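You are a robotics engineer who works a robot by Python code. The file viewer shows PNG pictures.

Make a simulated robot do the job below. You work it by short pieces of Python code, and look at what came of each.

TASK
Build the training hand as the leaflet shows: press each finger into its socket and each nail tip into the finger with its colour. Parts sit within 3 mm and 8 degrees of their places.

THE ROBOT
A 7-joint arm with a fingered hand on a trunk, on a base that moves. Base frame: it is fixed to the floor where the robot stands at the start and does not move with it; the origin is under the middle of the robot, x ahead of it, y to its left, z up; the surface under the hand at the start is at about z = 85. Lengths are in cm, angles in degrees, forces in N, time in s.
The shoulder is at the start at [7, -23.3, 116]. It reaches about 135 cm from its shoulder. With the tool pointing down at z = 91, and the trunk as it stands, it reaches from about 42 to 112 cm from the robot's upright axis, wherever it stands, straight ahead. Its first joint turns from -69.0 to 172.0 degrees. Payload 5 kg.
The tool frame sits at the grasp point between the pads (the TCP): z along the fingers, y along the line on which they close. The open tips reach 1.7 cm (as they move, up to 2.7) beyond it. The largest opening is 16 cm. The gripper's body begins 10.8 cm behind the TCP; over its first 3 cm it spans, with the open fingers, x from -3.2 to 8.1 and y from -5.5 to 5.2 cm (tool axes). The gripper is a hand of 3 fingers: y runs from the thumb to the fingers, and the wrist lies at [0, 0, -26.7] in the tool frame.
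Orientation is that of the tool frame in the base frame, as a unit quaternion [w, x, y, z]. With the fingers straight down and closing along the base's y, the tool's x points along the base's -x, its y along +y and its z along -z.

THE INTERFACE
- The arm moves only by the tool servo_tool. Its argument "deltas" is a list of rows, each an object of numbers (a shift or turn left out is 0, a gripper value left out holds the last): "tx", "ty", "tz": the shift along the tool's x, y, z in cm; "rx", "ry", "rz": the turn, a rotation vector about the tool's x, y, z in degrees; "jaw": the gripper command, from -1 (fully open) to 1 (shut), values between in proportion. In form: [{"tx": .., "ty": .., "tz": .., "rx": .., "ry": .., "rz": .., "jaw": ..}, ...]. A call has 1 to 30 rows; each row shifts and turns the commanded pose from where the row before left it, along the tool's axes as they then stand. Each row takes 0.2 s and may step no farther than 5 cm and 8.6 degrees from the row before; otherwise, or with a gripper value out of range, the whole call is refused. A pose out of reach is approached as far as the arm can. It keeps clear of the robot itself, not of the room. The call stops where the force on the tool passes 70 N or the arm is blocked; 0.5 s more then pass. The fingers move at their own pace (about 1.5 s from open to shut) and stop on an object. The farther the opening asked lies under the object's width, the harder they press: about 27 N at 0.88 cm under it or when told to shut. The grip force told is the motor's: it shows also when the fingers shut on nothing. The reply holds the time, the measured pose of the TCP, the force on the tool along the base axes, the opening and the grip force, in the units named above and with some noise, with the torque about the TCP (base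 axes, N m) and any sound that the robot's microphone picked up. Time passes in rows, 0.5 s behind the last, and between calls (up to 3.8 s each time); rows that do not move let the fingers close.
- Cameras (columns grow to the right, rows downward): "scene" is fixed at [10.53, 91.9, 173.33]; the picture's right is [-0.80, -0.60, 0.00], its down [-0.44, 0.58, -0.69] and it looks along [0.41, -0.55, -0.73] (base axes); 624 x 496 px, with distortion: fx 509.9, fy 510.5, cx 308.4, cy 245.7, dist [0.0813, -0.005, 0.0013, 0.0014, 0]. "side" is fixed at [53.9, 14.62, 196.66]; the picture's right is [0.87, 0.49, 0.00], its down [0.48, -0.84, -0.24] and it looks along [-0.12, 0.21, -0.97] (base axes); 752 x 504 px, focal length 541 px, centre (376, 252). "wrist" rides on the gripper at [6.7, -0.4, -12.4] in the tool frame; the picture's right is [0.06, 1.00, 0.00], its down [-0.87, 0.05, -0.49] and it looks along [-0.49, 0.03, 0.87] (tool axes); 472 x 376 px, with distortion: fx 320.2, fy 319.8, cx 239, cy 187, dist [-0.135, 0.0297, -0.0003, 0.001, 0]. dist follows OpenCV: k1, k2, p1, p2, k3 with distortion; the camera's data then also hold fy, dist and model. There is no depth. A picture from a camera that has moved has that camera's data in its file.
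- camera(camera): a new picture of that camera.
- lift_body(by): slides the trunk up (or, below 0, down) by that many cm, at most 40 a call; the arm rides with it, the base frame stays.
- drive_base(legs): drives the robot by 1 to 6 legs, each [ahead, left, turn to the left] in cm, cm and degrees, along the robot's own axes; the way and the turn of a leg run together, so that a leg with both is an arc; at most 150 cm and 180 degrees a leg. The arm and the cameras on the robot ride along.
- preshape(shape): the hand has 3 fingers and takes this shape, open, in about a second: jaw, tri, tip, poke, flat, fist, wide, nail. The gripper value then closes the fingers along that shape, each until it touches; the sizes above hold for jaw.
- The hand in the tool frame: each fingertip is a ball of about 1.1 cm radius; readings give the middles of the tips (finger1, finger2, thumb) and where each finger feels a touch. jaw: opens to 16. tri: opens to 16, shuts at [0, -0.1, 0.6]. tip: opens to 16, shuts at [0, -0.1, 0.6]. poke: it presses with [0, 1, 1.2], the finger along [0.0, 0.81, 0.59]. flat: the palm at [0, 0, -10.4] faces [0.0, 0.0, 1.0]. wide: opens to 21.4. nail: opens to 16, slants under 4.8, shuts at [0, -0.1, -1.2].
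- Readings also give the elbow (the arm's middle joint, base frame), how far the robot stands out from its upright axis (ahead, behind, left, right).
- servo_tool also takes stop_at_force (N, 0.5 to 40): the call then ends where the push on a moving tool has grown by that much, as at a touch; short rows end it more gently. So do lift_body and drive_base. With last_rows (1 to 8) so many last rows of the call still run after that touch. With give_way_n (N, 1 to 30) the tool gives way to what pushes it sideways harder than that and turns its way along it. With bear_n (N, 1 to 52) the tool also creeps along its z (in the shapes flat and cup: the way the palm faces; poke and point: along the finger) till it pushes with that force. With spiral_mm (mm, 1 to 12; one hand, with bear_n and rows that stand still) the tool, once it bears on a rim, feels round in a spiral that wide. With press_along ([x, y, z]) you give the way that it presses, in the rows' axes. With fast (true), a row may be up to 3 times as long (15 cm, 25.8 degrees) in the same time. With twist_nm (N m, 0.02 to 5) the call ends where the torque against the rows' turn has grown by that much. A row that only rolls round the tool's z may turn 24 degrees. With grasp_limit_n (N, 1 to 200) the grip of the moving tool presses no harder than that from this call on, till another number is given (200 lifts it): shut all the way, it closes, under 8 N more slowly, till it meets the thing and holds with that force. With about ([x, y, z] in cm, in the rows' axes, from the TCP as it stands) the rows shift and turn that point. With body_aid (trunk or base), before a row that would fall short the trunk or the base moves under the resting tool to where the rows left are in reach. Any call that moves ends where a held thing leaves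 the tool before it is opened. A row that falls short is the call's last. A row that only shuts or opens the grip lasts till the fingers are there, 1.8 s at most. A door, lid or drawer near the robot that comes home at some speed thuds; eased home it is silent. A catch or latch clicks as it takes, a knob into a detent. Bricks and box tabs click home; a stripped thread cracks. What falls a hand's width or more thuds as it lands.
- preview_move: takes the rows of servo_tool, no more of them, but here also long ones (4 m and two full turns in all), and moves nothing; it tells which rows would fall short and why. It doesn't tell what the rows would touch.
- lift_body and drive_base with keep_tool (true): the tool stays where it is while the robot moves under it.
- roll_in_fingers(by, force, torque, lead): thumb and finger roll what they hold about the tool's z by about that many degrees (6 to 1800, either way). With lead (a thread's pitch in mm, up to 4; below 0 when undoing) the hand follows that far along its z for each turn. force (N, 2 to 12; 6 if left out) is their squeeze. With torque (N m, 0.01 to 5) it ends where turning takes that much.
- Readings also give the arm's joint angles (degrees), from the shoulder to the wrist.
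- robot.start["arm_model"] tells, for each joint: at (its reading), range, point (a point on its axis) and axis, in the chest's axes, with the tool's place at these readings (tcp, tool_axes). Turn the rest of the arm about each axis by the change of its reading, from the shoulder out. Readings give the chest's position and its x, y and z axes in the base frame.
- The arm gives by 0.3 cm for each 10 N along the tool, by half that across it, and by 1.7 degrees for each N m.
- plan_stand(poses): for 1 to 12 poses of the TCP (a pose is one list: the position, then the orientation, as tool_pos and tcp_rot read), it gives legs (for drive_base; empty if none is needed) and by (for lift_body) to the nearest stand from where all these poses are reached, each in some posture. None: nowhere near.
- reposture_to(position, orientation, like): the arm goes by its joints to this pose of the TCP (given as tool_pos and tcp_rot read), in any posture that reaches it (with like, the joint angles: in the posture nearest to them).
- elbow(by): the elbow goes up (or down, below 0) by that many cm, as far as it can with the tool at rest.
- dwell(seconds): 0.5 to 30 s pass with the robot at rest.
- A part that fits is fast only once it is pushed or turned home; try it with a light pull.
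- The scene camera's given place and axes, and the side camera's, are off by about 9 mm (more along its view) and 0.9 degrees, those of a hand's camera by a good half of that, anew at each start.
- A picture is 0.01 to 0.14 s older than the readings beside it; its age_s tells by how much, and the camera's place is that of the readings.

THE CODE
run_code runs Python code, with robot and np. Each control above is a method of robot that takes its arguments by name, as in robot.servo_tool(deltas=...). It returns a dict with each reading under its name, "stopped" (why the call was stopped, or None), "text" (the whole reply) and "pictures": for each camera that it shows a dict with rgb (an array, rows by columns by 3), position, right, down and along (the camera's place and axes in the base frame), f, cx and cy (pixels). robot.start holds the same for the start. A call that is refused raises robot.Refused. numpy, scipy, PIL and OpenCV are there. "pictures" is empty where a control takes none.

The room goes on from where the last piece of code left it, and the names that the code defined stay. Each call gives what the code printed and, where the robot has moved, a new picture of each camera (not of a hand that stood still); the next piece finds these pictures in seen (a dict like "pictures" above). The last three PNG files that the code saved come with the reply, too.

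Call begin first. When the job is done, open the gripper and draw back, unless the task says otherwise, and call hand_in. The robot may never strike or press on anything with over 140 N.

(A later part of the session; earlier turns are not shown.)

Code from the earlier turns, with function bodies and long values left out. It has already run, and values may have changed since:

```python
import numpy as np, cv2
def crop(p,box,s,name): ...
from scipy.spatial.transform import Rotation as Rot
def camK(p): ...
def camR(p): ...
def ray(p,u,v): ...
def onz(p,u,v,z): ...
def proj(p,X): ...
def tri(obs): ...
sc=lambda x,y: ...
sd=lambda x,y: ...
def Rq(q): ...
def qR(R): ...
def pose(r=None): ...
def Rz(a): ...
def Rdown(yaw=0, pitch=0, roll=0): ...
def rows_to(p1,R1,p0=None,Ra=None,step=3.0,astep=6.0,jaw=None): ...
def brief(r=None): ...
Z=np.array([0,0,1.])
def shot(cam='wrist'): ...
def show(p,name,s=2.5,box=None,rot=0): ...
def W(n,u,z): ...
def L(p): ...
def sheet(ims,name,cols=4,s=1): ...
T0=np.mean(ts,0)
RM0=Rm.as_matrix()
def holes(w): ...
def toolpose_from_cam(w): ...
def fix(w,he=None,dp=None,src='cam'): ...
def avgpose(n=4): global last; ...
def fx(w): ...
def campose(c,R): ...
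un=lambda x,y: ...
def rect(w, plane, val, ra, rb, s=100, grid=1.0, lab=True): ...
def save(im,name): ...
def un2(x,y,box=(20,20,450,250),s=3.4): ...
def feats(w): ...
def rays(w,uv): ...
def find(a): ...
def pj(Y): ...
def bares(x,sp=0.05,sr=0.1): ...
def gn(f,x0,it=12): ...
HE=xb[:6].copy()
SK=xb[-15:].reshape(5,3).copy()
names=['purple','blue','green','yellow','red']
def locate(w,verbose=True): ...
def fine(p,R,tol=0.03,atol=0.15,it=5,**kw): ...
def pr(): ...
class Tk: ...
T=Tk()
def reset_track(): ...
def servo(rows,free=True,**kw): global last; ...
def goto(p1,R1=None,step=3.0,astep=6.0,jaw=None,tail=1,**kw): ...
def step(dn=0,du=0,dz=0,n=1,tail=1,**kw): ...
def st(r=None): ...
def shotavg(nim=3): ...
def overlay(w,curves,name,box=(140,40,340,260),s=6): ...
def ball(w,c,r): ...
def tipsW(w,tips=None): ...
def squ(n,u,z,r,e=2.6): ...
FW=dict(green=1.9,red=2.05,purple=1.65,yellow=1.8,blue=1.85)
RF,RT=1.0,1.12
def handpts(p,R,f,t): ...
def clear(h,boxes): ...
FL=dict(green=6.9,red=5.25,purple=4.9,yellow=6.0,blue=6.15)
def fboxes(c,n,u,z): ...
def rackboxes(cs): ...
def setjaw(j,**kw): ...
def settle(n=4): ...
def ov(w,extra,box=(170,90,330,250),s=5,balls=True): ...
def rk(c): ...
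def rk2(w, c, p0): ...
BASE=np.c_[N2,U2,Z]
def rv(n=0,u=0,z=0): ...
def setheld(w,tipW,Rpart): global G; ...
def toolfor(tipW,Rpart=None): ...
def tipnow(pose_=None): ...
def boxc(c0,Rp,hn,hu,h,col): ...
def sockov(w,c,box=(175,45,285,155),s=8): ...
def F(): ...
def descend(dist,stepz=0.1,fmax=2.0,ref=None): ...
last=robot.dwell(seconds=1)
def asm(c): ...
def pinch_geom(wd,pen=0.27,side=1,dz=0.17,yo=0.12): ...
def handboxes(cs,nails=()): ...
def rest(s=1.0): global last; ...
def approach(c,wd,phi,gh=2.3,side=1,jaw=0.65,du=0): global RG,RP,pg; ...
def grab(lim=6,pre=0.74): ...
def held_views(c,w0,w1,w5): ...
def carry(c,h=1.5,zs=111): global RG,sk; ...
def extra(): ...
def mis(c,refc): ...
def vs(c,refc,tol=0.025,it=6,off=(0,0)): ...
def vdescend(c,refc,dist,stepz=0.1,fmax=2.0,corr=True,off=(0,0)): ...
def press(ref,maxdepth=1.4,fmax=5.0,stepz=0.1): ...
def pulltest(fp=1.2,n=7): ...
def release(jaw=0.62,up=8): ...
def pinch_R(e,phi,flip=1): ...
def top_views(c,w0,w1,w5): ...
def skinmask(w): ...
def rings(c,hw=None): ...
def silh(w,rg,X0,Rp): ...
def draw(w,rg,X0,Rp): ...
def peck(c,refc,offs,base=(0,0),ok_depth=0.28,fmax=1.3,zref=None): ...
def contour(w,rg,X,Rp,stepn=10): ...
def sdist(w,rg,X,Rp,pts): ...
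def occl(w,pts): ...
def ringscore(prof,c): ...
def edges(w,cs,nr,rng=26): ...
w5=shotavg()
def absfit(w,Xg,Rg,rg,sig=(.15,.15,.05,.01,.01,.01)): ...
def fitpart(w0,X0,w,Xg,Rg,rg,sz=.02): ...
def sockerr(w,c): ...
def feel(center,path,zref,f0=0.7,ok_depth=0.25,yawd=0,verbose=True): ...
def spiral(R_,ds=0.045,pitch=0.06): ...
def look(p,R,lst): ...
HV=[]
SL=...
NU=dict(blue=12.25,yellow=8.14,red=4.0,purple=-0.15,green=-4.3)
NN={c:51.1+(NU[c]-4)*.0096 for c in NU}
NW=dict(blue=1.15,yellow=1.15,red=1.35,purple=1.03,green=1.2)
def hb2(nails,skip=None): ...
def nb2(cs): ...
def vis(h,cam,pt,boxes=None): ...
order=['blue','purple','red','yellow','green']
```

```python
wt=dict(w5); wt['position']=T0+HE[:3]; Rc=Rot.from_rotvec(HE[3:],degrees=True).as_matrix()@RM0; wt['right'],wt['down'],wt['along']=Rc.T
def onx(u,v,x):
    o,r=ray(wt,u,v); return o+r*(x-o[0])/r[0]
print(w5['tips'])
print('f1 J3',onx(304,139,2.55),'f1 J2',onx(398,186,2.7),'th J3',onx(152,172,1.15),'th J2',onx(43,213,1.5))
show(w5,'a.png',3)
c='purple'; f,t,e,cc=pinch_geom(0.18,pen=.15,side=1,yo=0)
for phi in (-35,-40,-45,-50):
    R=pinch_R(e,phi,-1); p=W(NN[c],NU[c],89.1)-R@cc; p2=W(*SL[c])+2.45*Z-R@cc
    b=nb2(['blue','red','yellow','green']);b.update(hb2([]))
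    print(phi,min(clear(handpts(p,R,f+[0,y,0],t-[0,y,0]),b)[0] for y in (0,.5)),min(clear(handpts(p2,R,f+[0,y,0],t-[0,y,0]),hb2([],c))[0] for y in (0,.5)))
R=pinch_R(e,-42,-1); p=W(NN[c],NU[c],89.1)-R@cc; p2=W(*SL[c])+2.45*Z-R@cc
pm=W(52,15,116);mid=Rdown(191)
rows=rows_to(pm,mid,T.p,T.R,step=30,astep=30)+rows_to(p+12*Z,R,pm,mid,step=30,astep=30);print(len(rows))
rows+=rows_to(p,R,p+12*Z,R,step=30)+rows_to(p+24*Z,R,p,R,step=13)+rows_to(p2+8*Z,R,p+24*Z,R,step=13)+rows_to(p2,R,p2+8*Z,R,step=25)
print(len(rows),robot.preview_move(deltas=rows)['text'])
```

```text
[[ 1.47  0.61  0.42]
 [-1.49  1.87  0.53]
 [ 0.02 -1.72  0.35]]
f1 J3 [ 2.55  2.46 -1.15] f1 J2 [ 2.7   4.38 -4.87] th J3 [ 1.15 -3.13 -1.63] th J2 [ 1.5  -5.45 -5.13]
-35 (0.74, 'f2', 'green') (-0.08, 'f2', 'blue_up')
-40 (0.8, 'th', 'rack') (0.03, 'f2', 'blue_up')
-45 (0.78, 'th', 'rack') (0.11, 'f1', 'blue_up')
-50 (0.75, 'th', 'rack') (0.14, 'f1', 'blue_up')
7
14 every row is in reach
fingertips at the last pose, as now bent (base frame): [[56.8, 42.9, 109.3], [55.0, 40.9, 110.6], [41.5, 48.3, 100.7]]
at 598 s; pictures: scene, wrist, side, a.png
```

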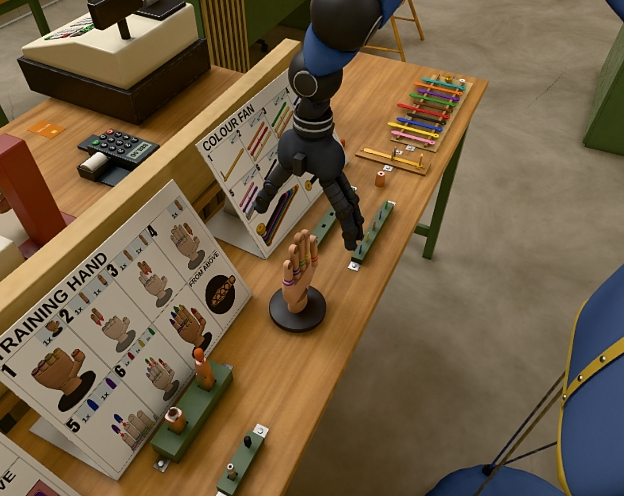

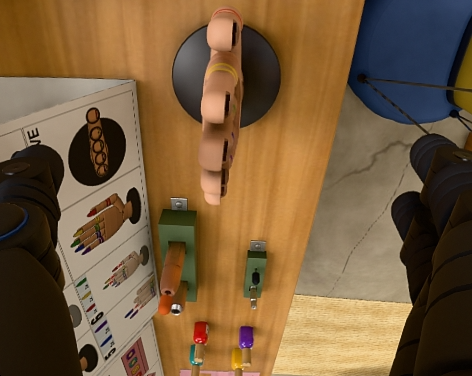

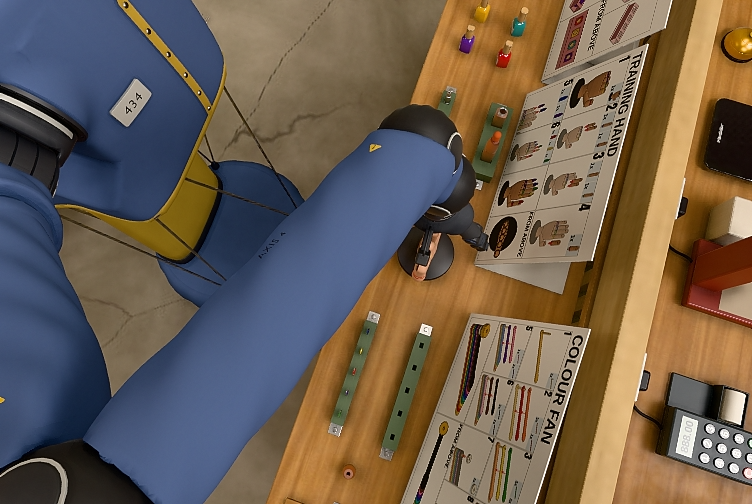

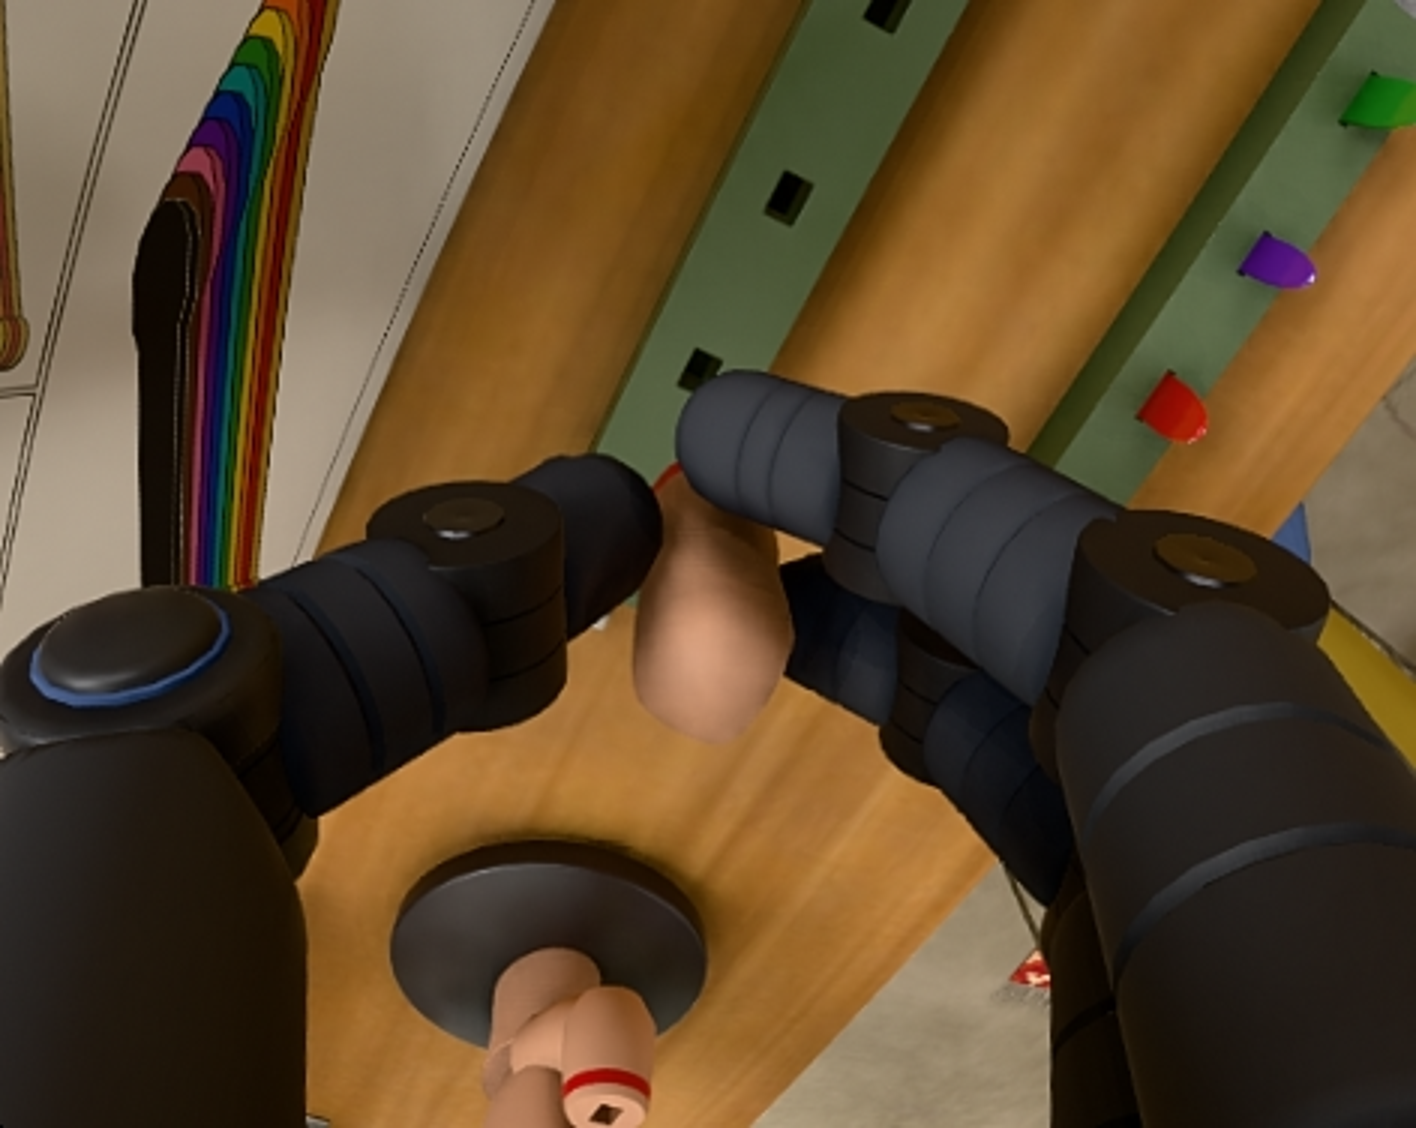

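```python
def handpts(p,R,f,t):
    out={}
    for nm,c,sg,r,d1,d2 in [('f1',[1.5,f[1],f[2]],1,RF,(.76,-.65),(.46,-.89)),('f2',[-1.5,f[1],f[2]],1,RF,(.76,-.65),(.46,-.89)),('th',t,-1,RT,(.66,-.75),(.58,-.81))]:
        c=np.array(c,float); j3=c+2.4*np.array([0,d1[0]*sg,d1[1]]); j2=j3+4.2*np.array([0,d2[0]*sg,d2[1]]); j1=np.array([c[0],3.8*sg,-12])
        P_=[];r_=[]
        for a,b,r0,r1 in [(c,j3,r,r+.03),(j3,j2,r+.12,r+.15),(j2,j1,r+.3,r+.4)]:
            for s_ in np.linspace(0,1,12): P_.append(a+(b-a)*s_);r_.append(r0+(r1-r0)*s_)
        out[nm]=(L(p+np.array(P_)@R.T),np.array(r_))
    g=np.array([[x,y,z] for x in np.linspace(-2.2,2.2,4) for y in np.linspace(-4.5,4.2,7) for z in(-11.5,-14)]+[[x,y,z] for x in (4,5.5,7.3) for y in (-1,0,.3) for z in (-11.5,-14)])
    out['body']=(L(p+g@R.T),np.ones(len(g)))
    return out
order=['purple','blue','red','yellow','green']
for k,c in enumerate(order):
    print(c)
    for flip,side,phis in ((1,1,(10,15,20,25,30,35,40,45,50)),(-1,1,(-50,-45,-40,-35,-30,-25,-20)),(-1,-1,(-25,-20,-15))):
            f,t,e,cc=pinch_geom(0.18,pen=.15,side=side,yo=0)
            for phi in phis:
                R=pinch_R(e,phi,flip); p=W(NN[c],NU[c],89.1)-R@cc; p2=W(*SL[c])+2.45*Z-R@cc
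                b=nb2(order[k+1:]);b.update(hb2(order[:k]))
                c1=min(clear(handpts(p,R,f+[0,y,0],t-[0,y,0]),b)[0] for y in (0,.5))
                c2=min(clear(handpts(p2,R,f+[0,y,0],t-[0,y,0]),hb2(order[:k],c))[0] for y in (0,.5))
                if min(c1[0],c2[0])<-0.15: continue
                h=handpts(p2,R,f,t); cam=L(p2+R@(T0+HE[:3]))
                print('  flip',flip,'side',side,'phi',phi,c1,c2,'vis',[float(vis(h,cam,SL[c]+[0,a,0])) for a in(-.55,.55)])
```

```text
purple
  flip -1 side 1 phi -50 (0.76, 'th', 'rack') (0.14, 'f1', 'blue_up') vis [0.99, 1.52]
  flip -1 side 1 phi -45 (0.78, 'th', 'rack') (0.11, 'f1', 'blue_up') vis [0.85, 1.44]
  flip -1 side 1 phi -40 (0.8, 'th', 'rack') (0.03, 'f2', 'blue_up') vis [0.71, 1.34]
  flip -1 side 1 phi -35 (0.74, 'f2', 'green') (-0.08, 'f2', 'blue_up') vis [0.56, 1.24]
blue
  flip -1 side 1 phi -50 (-0.07, 'body', 'palm') (0.18, 'f1', 'green_up') vis [0.99, 1.52]
  flip -1 side 1 phi -45 (-0.07, 'body', 'palm') (0.15, 'f1', 'green_up') vis [0.85, 1.44]
  flip -1 side 1 phi -40 (0.03, 'body', 'palm') (0.13, 'f1', 'green_up') vis [0.71, 1.34]
  flip -1 side 1 phi -35 (0.43, 'body', 'red_lo') (0.1, 'f1', 'green_up') vis [0.56, 1.24]
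  flip -1 side 1 phi -30 (0.54, 'f2', 'yellow') (0.07, 'f1', 'green_up') vis [0.41, 1.12]
  flip -1 side 1 phi -25 (0.38, 'f2', 'yellow') (0.05, 'f1', 'green_up') vis [0.26, 1.0]
  flip -1 side 1 phi -20 (0.21, 'f2', 'yellow') (0.02, 'f1', 'green_up') vis [0.1, 0.86]
  flip -1 side -1 phi -25 (-0.02, 'f1', 'rack') (-0.12, 'f1', 'purple_nail') vis [-0.13, -0.76]
  flip -1 side -1 phi -20 (0.19, 'f1', 'rack') (0.03, 'f1', 'purple_nail') vis [-0.04, -0.67]
  flip -1 side -1 phi -15 (0.41, 'f1', 'rack') (0.19, 'f1', 'purple_nail') vis [-0.21, -0.57]
red
  flip -1 side 1 phi -50 (0.75, 'th', 'rack') (0.22, 'f1', 'yellow_up') vis [0.99, 1.52]
  flip -1 side 1 phi -45 (0.77, 'th', 'rack') (0.46, 'f1', 'yellow_up') vis [0.85, 1.44]
  flip -1 side 1 phi -40 (0.79, 'th', 'rack') (0.73, 'f1', 'yellow_up') vis [0.71, 1.34]
  flip -1 side 1 phi -35 (0.82, 'th', 'rack') (0.94, 'th', 'yellow_lo') vis [0.56, 1.24]
  flip -1 side 1 phi -30 (0.84, 'th', 'rack') (0.96, 'th', 'yellow_lo') vis [0.41, 1.12]
  flip -1 side 1 phi -25 (0.87, 'th', 'rack') (0.99, 'th', 'yellow_lo') vis [0.26, 1.0]
  flip -1 side 1 phi -20 (0.89, 'th', 'rack') (1.02, 'th', 'yellow_lo') vis [0.1, 0.86]
yellow
  flip 1 side 1 phi 35 (0.81, 'th', 'rack') (-0.02, 'f2', 'green_up') vis [1.24, 0.56]
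  flip 1 side 1 phi 40 (0.79, 'th', 'rack') (0.14, 'f2', 'green_up') vis [1.34, 0.71]
  flip 1 side 1 phi 45 (0.77, 'th', 'rack') (0.29, 'f2', 'green_up') vis [1.44, 0.85]
  flip 1 side 1 phi 50 (0.75, 'th', 'rack') (0.29, 'th', 'green_up') vis [1.52, 0.99]
  flip -1 side 1 phi -50 (0.75, 'th', 'rack') (0.35, 'f1', 'green_up') vis [0.99, 1.52]
  flip -1 side 1 phi -45 (0.77, 'th', 'rack') (0.38, 'f1', 'green_up') vis [0.85, 1.44]
  flip -1 side 1 phi -40 (0.79, 'th', 'rack') (0.4, 'f1', 'green_up') vis [0.71, 1.34]
  flip -1 side 1 phi -35 (0.81, 'th', 'rack') (0.41, 'f1', 'green_up') vis [0.56, 1.24]
  flip -1 side 1 phi -30 (0.84, 'th', 'rack') (0.41, 'f1', 'green_up') vis [0.41, 1.12]
  flip -1 side 1 phi -25 (0.86, 'th', 'rack') (0.41, 'f1', 'green_up') vis [0.26, 1.0]
  flip -1 side 1 phi -20 (0.89, 'th', 'rack') (0.41, 'f1', 'green_up') vis [0.1, 0.86]
green
  flip 1 side 1 phi 10 (0.94, 'th', 'rack') (0.19, 'f2', 'blue_nail') vis [0.57, -0.19]
  flip 1 side 1 phi 15 (0.91, 'th', 'rack') (0.39, 'f2', 'blue_nail') vis [0.72, -0.05]
  flip 1 side 1 phi 20 (0.88, 'th', 'rack') (0.58, 'f2', 'blue_nail') vis [0.86, 0.1]
  flip 1 side 1 phi 25 (0.86, 'th', 'rack') (0.77, 'f2', 'blue_nail') vis [1.0, 0.26]
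  flip 1 side 1 phi 30 (0.6, 'th', 'orange') (0.92, 'f2', 'blue_nail') vis [1.12, 0.41]
  flip 1 side 1 phi 35 (0.09, 'th', 'orange') (0.96, 'th', 'blue_nail') vis [1.24, 0.56]
  flip -1 side 1 phi -50 (0.76, 'th', 'rack') (0.89, 'th', 'blue_nail') vis [0.99, 1.52]
  flip -1 side 1 phi -45 (0.78, 'th', 'rack') (0.91, 'th', 'blue_nail') vis [0.85, 1.44]
  flip -1 side 1 phi -40 (0.8, 'th', 'rack') (0.94, 'th', 'blue_nail') vis [0.71, 1.34]
  flip -1 side 1 phi -35 (0.82, 'th', 'rack') (0.97, 'th', 'blue_nail') vis [0.56, 1.24]
  flip -1 side 1 phi -30 (0.85, 'th', 'rack') (0.97, 'th', 'blue_nail') vis [0.41, 1.12]
  flip -1 side 1 phi -25 (0.87, 'th', 'rack') (0.97, 'th', 'blue_nail') vis [0.26, 1.0]
  flip -1 side 1 phi -20 (0.9, 'th', 'rack') (0.91, 'f2', 'yellow_nail') vis [0.1, 0.86]
at 598 s; pictures: none, as the robot has not moved
```

```python
goto(W(54,24,116),step=2,jaw=0.6)
goto(W(52,15,116),Rdown(146)); goto(W(52,15,116),Rdown(191))
c='purple'; f,t,e,cc=pinch_geom(0.18,pen=.15,side=1,yo=0); RP=pinch_R(e,-45,-1); RG=RP; pg=W(NN[c],NU[c],89.1)-RP@cc
goto(np.r_[pg[:2],112],RP); goto(pg+10*Z,RP); brief()
ims=[]
for j in (0.85,0.9,0.94,0.97,0.99,1):
    servo([{'jaw':j},{},{},{}],grasp_limit_n=4); rest(.5); print(j,last['opening'],last['finger_force'],last['fingertips'],last.get('touch'))
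    w=shotavg(1); ims.append(ov(w,[],box=(185,110,305,250),s=4))
    setjaw(0.75)
sheet(ims,'a.png',cols=3)
```

```text
t 608.8 pos [49.46  9.28 99.73] yaw/pitch/roll [-131.7    28.03   37.42] F [0.5, 0.2, -0.1] T [-0.01, 0.0, 0.01] open 3.14 ff 0.0 J [125.3, 14.0, -146.3, 131.4, -80.2, 3.7, -129.0]
0.85 1.24 0.1 [[1.47, 1.7, 0.52], [-1.49, 1.53, 0.59], [0.04, -1.92, 0.45]] None
0.9 0.9 0.0 [[1.52, 1.31, 0.62], [-1.53, 1.38, 0.64], [0.05, -1.59, 0.35]] None
0.94 0.45 0.1 [[1.48, 1.34, 0.57], [-1.51, 1.28, 0.66], [-0.01, -1.57, 0.53]] None
0.97 0.0 4.3 [[1.53, 0.76, 0.64], [-1.49, 0.65, 0.51], [0.01, -0.61, 0.44]] None
0.99 0.0 4.1 [[1.49, 0.65, 0.63], [-1.48, 0.63, 0.51], [0.01, -0.84, 0.42]] None
1 0.0 3.9 [[1.54, 0.6, 0.71], [-1.52, 0.73, 0.57], [-0.03, -0.69, 0.42]] None
at 629 s; pictures: scene, wrist, side, a.png
```

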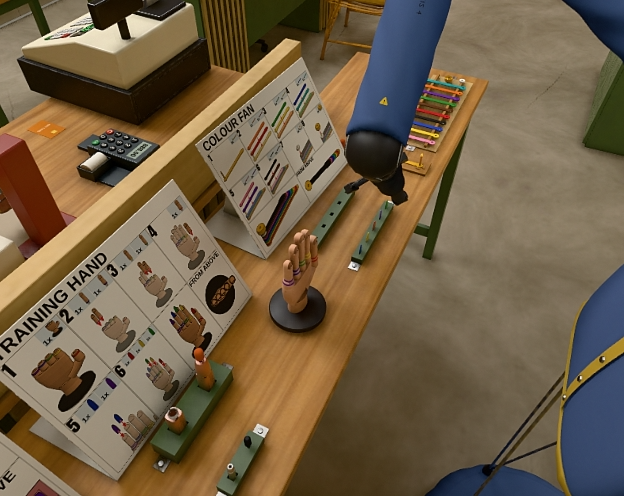

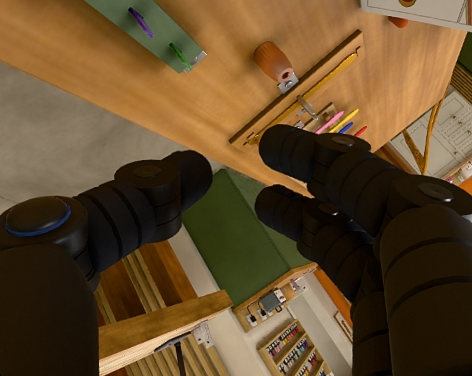

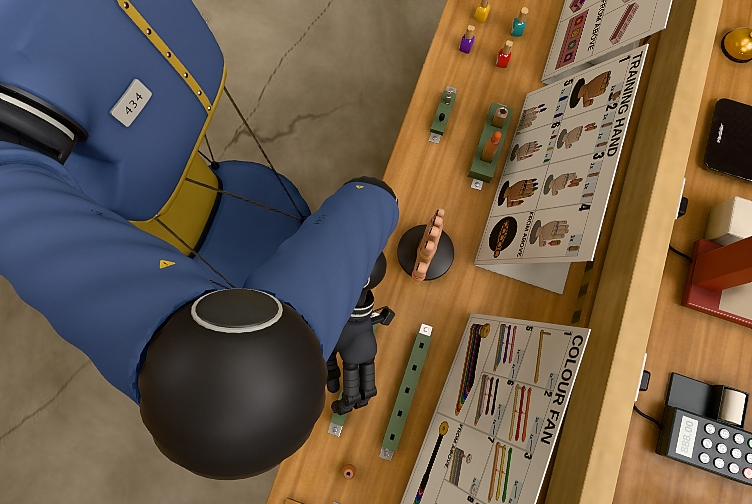

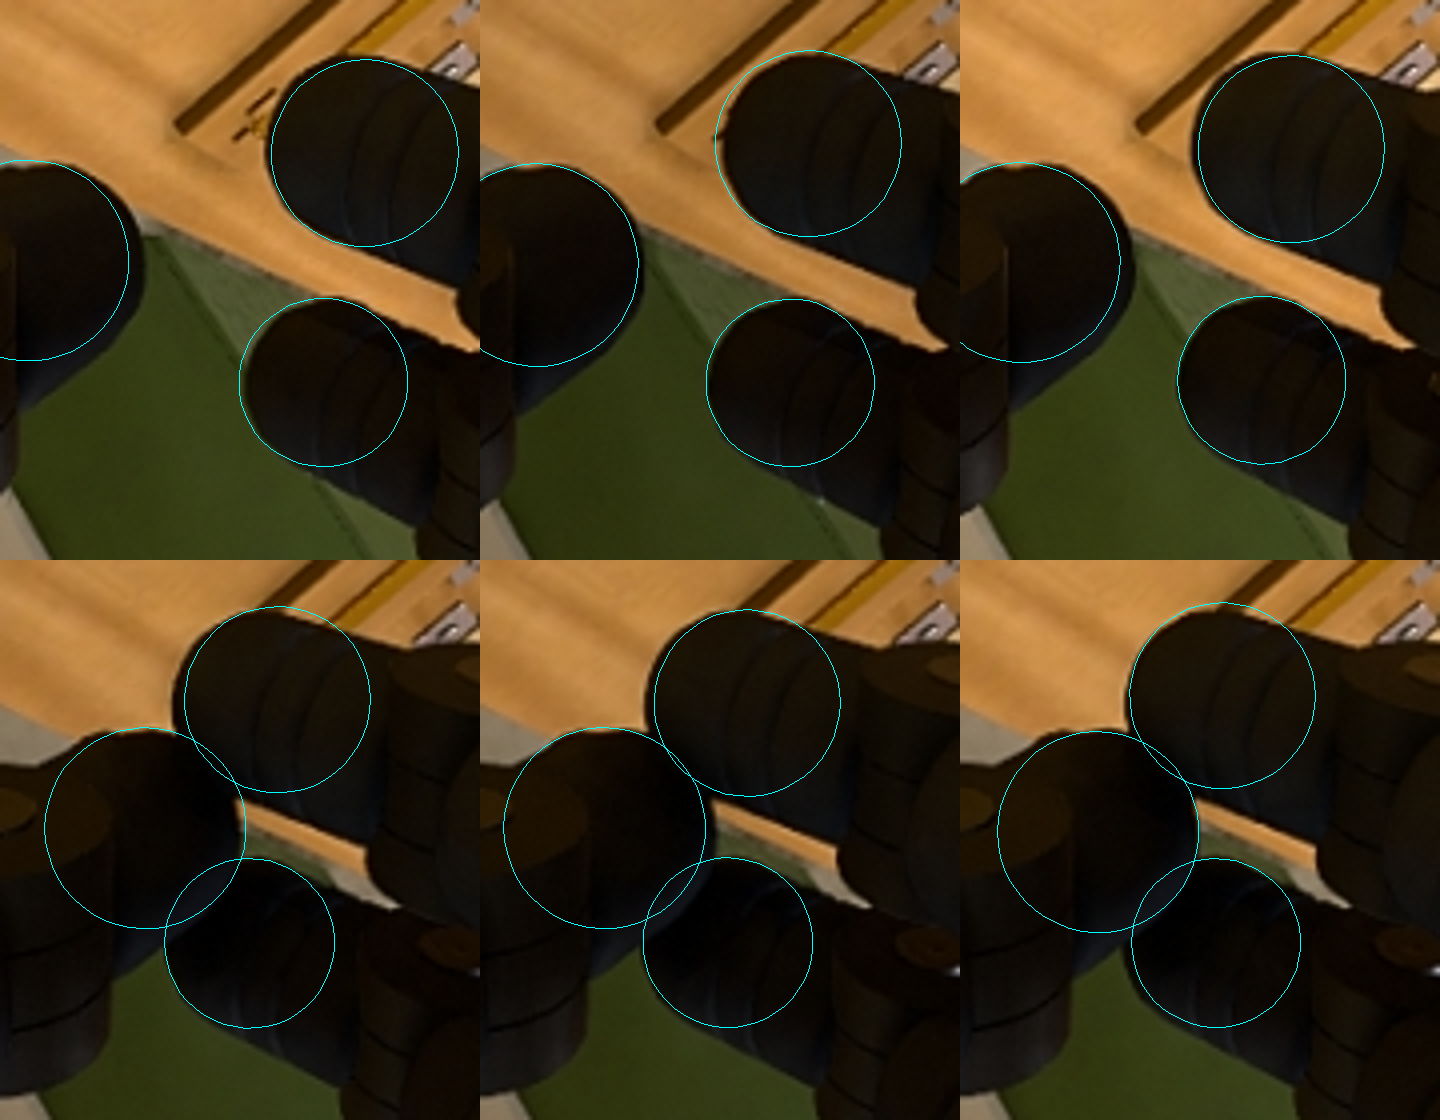

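```python
print(robot.preview_move(deltas=rows_to(pg,RP,T.p,T.R))['text'])
def nailcurves(c,X,Rp,Ln=3.05,col='yellow',th=0.18):
    h=NW[c]/2; zs=np.r_[0,np.linspace(Ln-1.6,Ln,12)]; hw=np.r_[h,h*np.sqrt(np.clip(1-((zs[1:]-zs[1])/1.6)**2,0,1))**0.95]
    out=[]
    for s_ in (-1,1):
        pts=np.c_[np.full(2*len(zs)+1,s_*th/2),np.r_[hw,-hw[::-1],h],np.r_[zs,zs[::-1],0]]
        out.append((X+pts@Rp.T,col))
    return out
setjaw(0.85)
settle(8); goto(pg+3*Z,RP,step=1); goto(pg+1*Z,RP,step=.7,stop_at_force=2); rest(); st(); wa=shotavg()
goto(pg,RP,step=.3,stop_at_force=2); rest(); st(); brief(); w0=shotavg()
Xn=W(NN[c],NU[c],86.95)
save(np.hstack([ov(w,nailcurves(c,Xn,BASE,2.6),box=(170,80,290,220),s=6) for w in (wa,w0)]),'a.png')
```

```text
every row is in reach
fingertips at the last pose, as now bent (base frame): [[52.2, 9.5, 89.8], [50.6, 7.4, 91.1], [48.0, 9.9, 88.3]]
cmd [50.43 -0.2  90.79] nuz [50.4  -0.26 90.68] rot [ 0.08 -0.04  0.01] F [-0.08 -0.05  0.37] T [-0.04  0.02 -0.01] open 1.24 ff 0.0 [[1.46, 1.57, 0.66], [-1.49, 1.64, 0.7], [-0.01, -1.8, 0.45]] []
cmd [50.45 -0.19 89.8 ] nuz [50.5  -0.11 89.79] rot [ 0.08 -0.04  0.01] F [-0.19  0.09  0.28] T [-0.   -0.02 -0.01] open 1.24 ff 0.2 [[1.46, 1.57, 0.66], [-1.49, 1.64, 0.7], [-0.01, -1.8, 0.45]] []
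t 641.0 pos [49.59  9.53 89.79] yaw/pitch/roll [-131.56   27.69   37.14] F [0.9, 0.9, 0.3] T [0.0, -0.02, -0.01] open 1.24 ff 0.2 J [113.6, 14.2, -146.7, 126.7, -81.5, -4.0, -125.4]
at 641 s; pictures: scene, wrist, side, a.png
```

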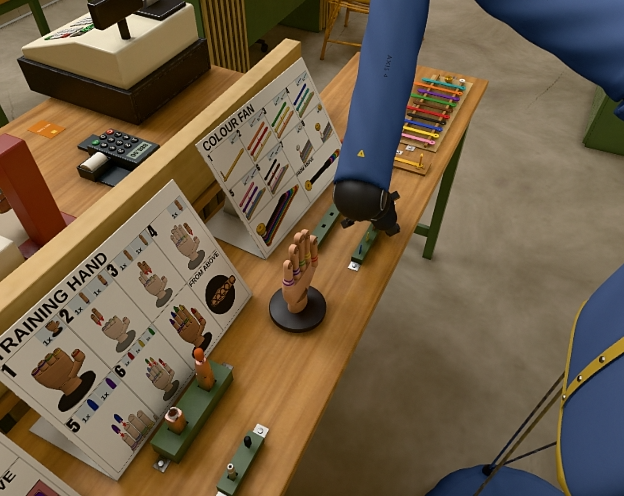

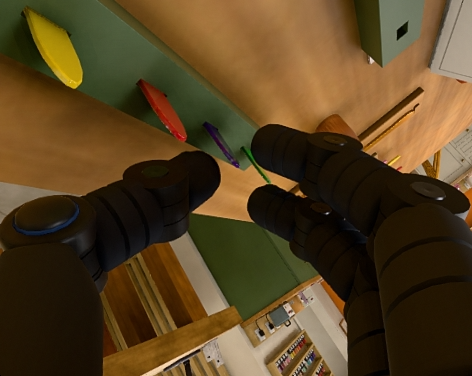

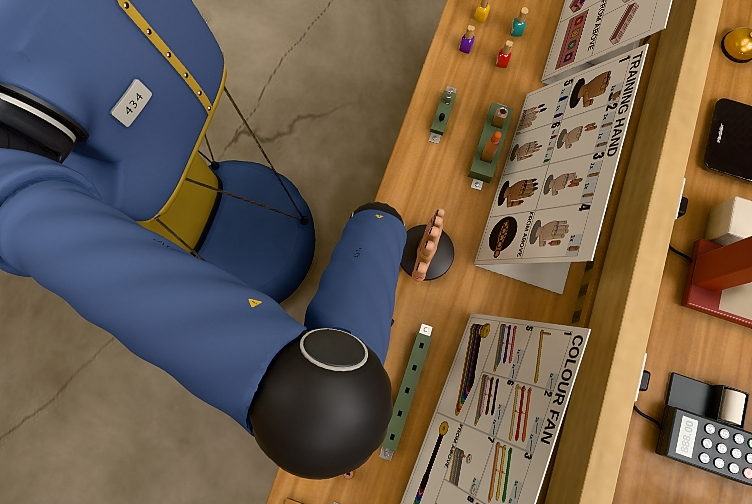

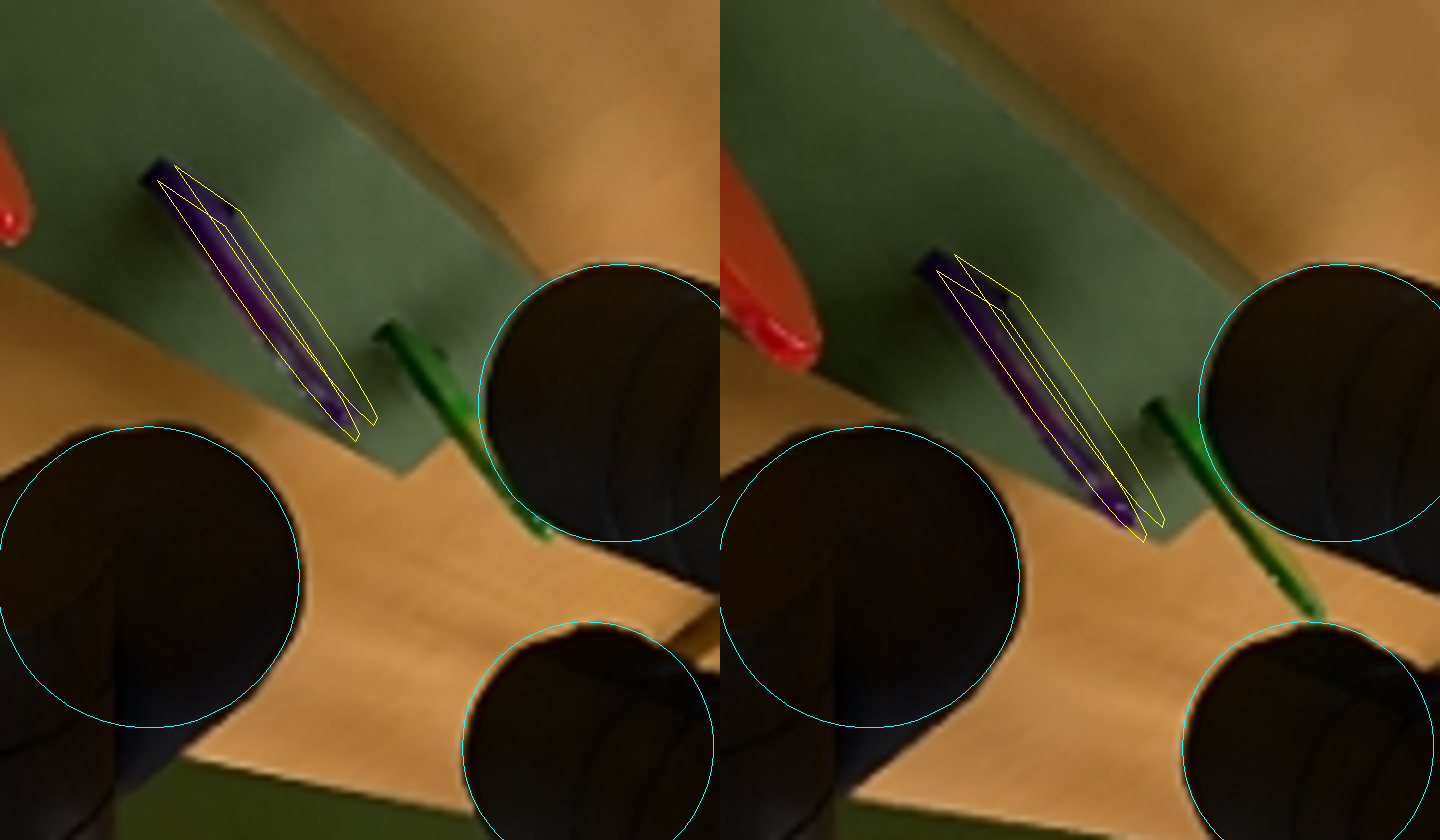

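```python
import inspect
print(L(T.p), T.R)
```

```text
[50.45 -0.19 89.8 ] [[ 0.59  0.78  0.21]
 [ 0.66 -0.32 -0.68]
 [-0.47  0.53 -0.7 ]]
at 641 s; pictures: none, as the robot has not moved
```

```python
print(f,t,e,cc, L(pg), G)
step(dn=-0.08,dz=-0.05,tail=2); rest(0.5); st()
servo([{'jaw':1},{},{},{}],grasp_limit_n=4,free=False); rest(1.0); st(); print(extra())
w1=shotavg(3)
X=W(NN[c]-0.08,NU[c],89.5-3.05)
im0=ov(w0,nailcurves(c,X,BASE),box=(150,70,350,290),s=4)
im1=ov(w1,nailcurves(c,X,BASE),box=(150,70,350,290),s=4)
print(type(im0))
save(np.hstack([np.array(im0),np.array(im1)]),'a.png')
```

```text
[1.5  0.77 0.59] [ 0.   -0.77  0.42] [0.7  0.71 0.08] [0.79 0.04 0.51] [50.44 -0.2  89.81] (array([-0.69,  0.01,  3.6 ]), array([[ 0.53, -0.85, -0.04],
       [-0.85, -0.53,  0.02],
       [-0.04,  0.02, -1.  ]]))
cmd [50.38 -0.19 89.75] nuz [50.49 -0.26 89.74] rot [ 0.08 -0.04  0.01] F [0.23 0.23 0.15] T [ 0.01 -0.01  0.01] open 1.24 ff 0.1 [[1.46, 1.57, 0.66], [-1.49, 1.64, 0.7], [-0.01, -1.8, 0.45]] []
cmd [50.38 -0.19 89.75] nuz [50.49 -0.26 89.74] rot [ 0.08 -0.04  0.01] F [-0.09 -0.01  0.03] T [ 0.01  0.01 -0.02] open 0.0 ff 3.9 [[1.49, 0.76, 0.6], [-1.5, 0.54, 0.59], [0.02, -0.75, 0.37]] ['touch: [[0.87, 0.07, 0.55], -, [0.01, 0.0, 0.51]]']
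[]
<class 'numpy.ndarray'>
at 645 s; pictures: scene, wrist, side, a.png
```

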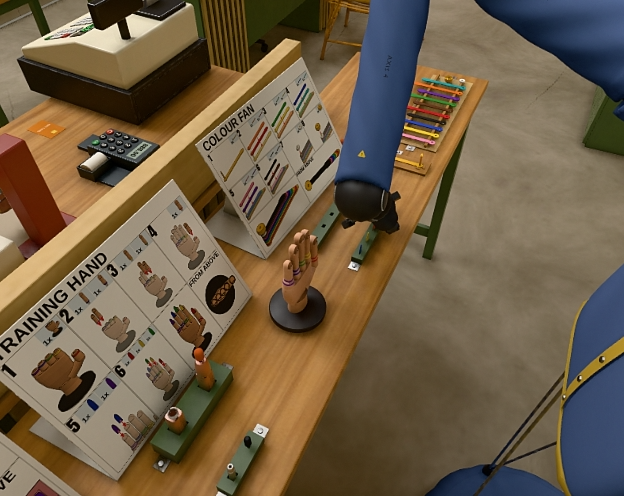

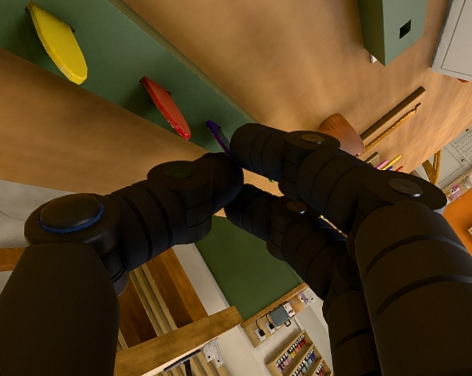

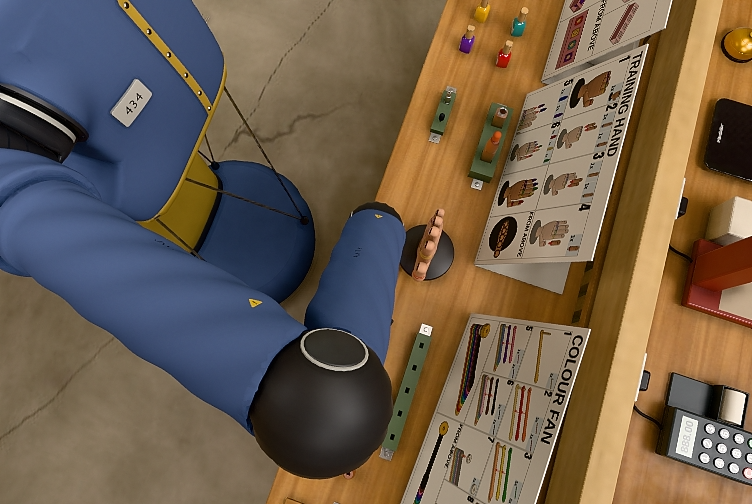

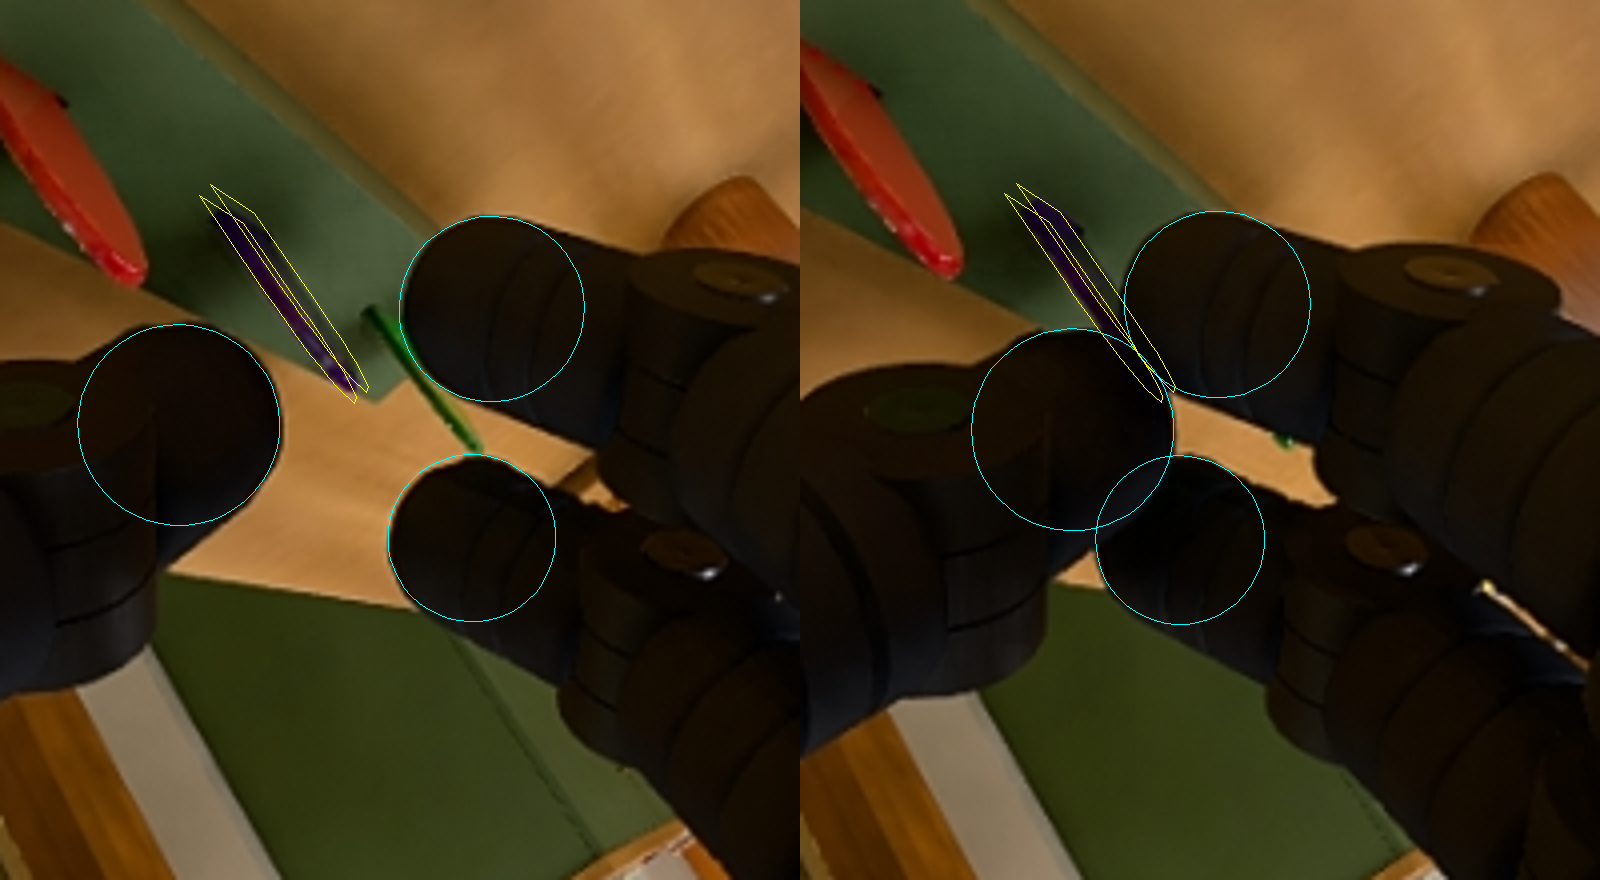

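```python
setheld(w1,X,BASE)
ims=[]
for dz in (0.25,0.35,0.6):
    step(dz=dz,n=3,tail=3); rest(0.5); st(); print(extra())
    w=shotavg(3); Xn,Rn=tipnow(w['tool'])
    ims.append(ov(w,nailcurves(c,Xn,Rn),box=(180,90,280,200),s=6))
save(np.hstack(ims),'a.png')
```

```text
cmd [50.38 -0.2  90.  ] nuz [50.37 -0.27 89.99] rot [ 0.08 -0.04  0.01] F [-0.03 -0.37 -0.27] T [ 0.01  0.01 -0.01] open 0.0 ff 4.3 [[1.49, 0.76, 0.6], [-1.5, 0.54, 0.59], [0.02, -0.75, 0.37]] ['touch: [[0.92, 0.03, 0.47], -, [0.01, 0.06, 0.48]]']
[]
cmd [50.37 -0.21 90.35] nuz [50.32 -0.23 90.37] rot [ 0.08 -0.04  0.01] F [-0.02 -0.08  0.14] T [-0.   -0.01  0.  ] open 0.0 ff 3.9 [[1.49, 0.76, 0.6], [-1.5, 0.54, 0.59], [0.02, -0.75, 0.37]] ['touch: [[0.83, 0.09, 0.5], -, [-0.07, 0.03, 0.48]]']
[]
cmd [50.38 -0.19 90.95] nuz [50.38 -0.01 90.94] rot [ 0.08 -0.04  0.01] F [-0.1   0.05  0.24] T [ 0.03 -0.01 -0.01] open 0.0 ff 4.1 [[1.5, 0.77, 0.6], [-1.5, 0.54, 0.59], [0.02, -0.75, 0.37]] ['touch: [[0.81, 0.11, 0.45], -, [-0.01, 0.04, 0.45]]']
[]
at 650 s; pictures: scene, wrist, side, a.png
```

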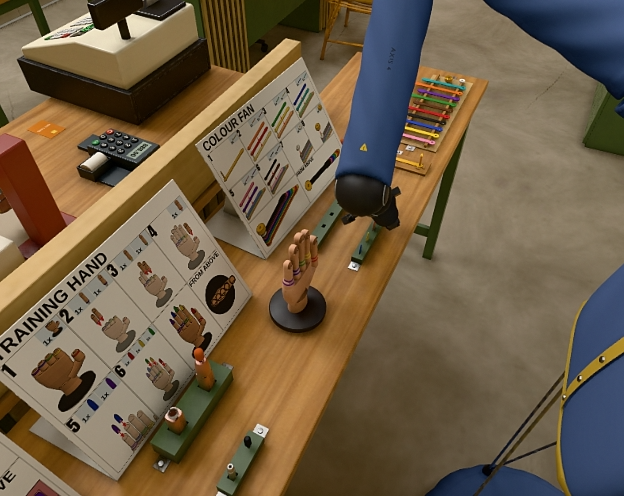

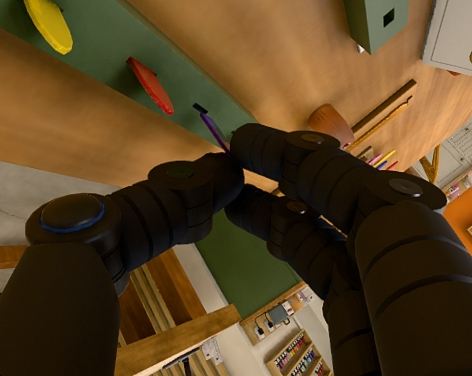

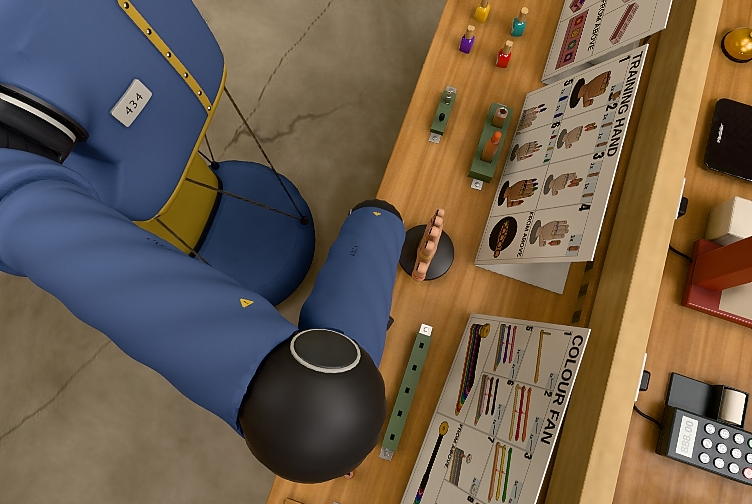

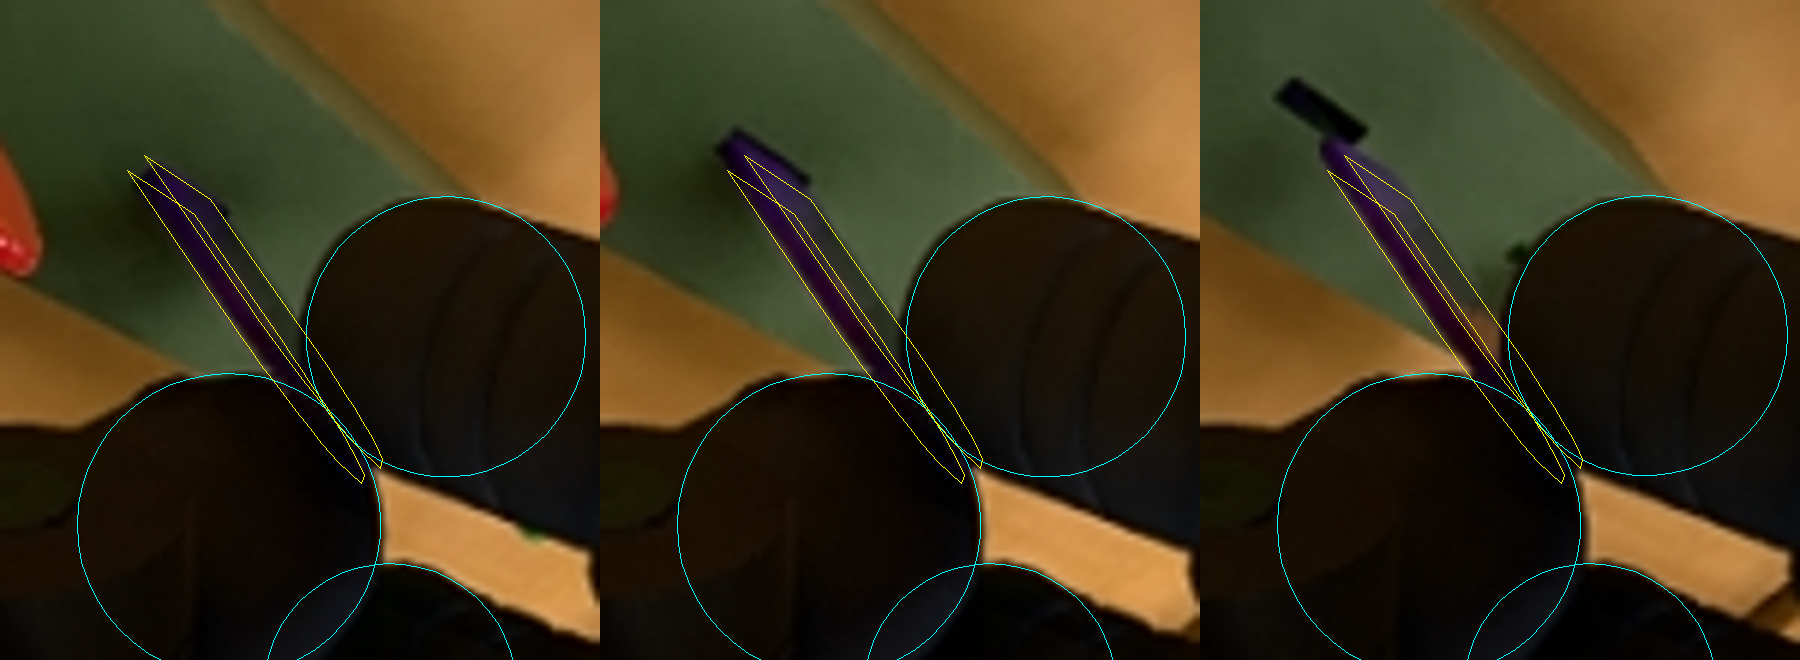

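```python
wl=w
step(dz=1.5,n=4,tail=2); rest(0.7); w2=shotavg(6)
step(dz=3,n=4,tail=2); rest(0.7); w3=shotavg(6); st()
def gam(w,g=0.6):
    v=dict(w); v['rgb']=(255*(w['rgb']/255.)**g).astype(np.uint8); return v
ims=[ov(gam(w),[],box=(185,90,255,170),s=9,balls=False) for w in (wl,w2,w3)]
save(np.hstack(ims),'a.png')
```

```text
cmd [50.39 -0.18 95.43] nuz [50.45 -0.12 95.37] rot [ 0.08 -0.04  0.01] F [ 0.07  0.03 -0.04] T [-0.04 -0.01  0.01] open 0.0 ff 4.0 [[1.49, 0.75, 0.56], [-1.5, 0.54, 0.59], [0.09, -0.81, 0.47]] ['touch: [[0.86, 0.11, 0.5], -, [0.1, -0.02, 0.52]]']
at 654 s; pictures: scene, wrist, side, a.png
```

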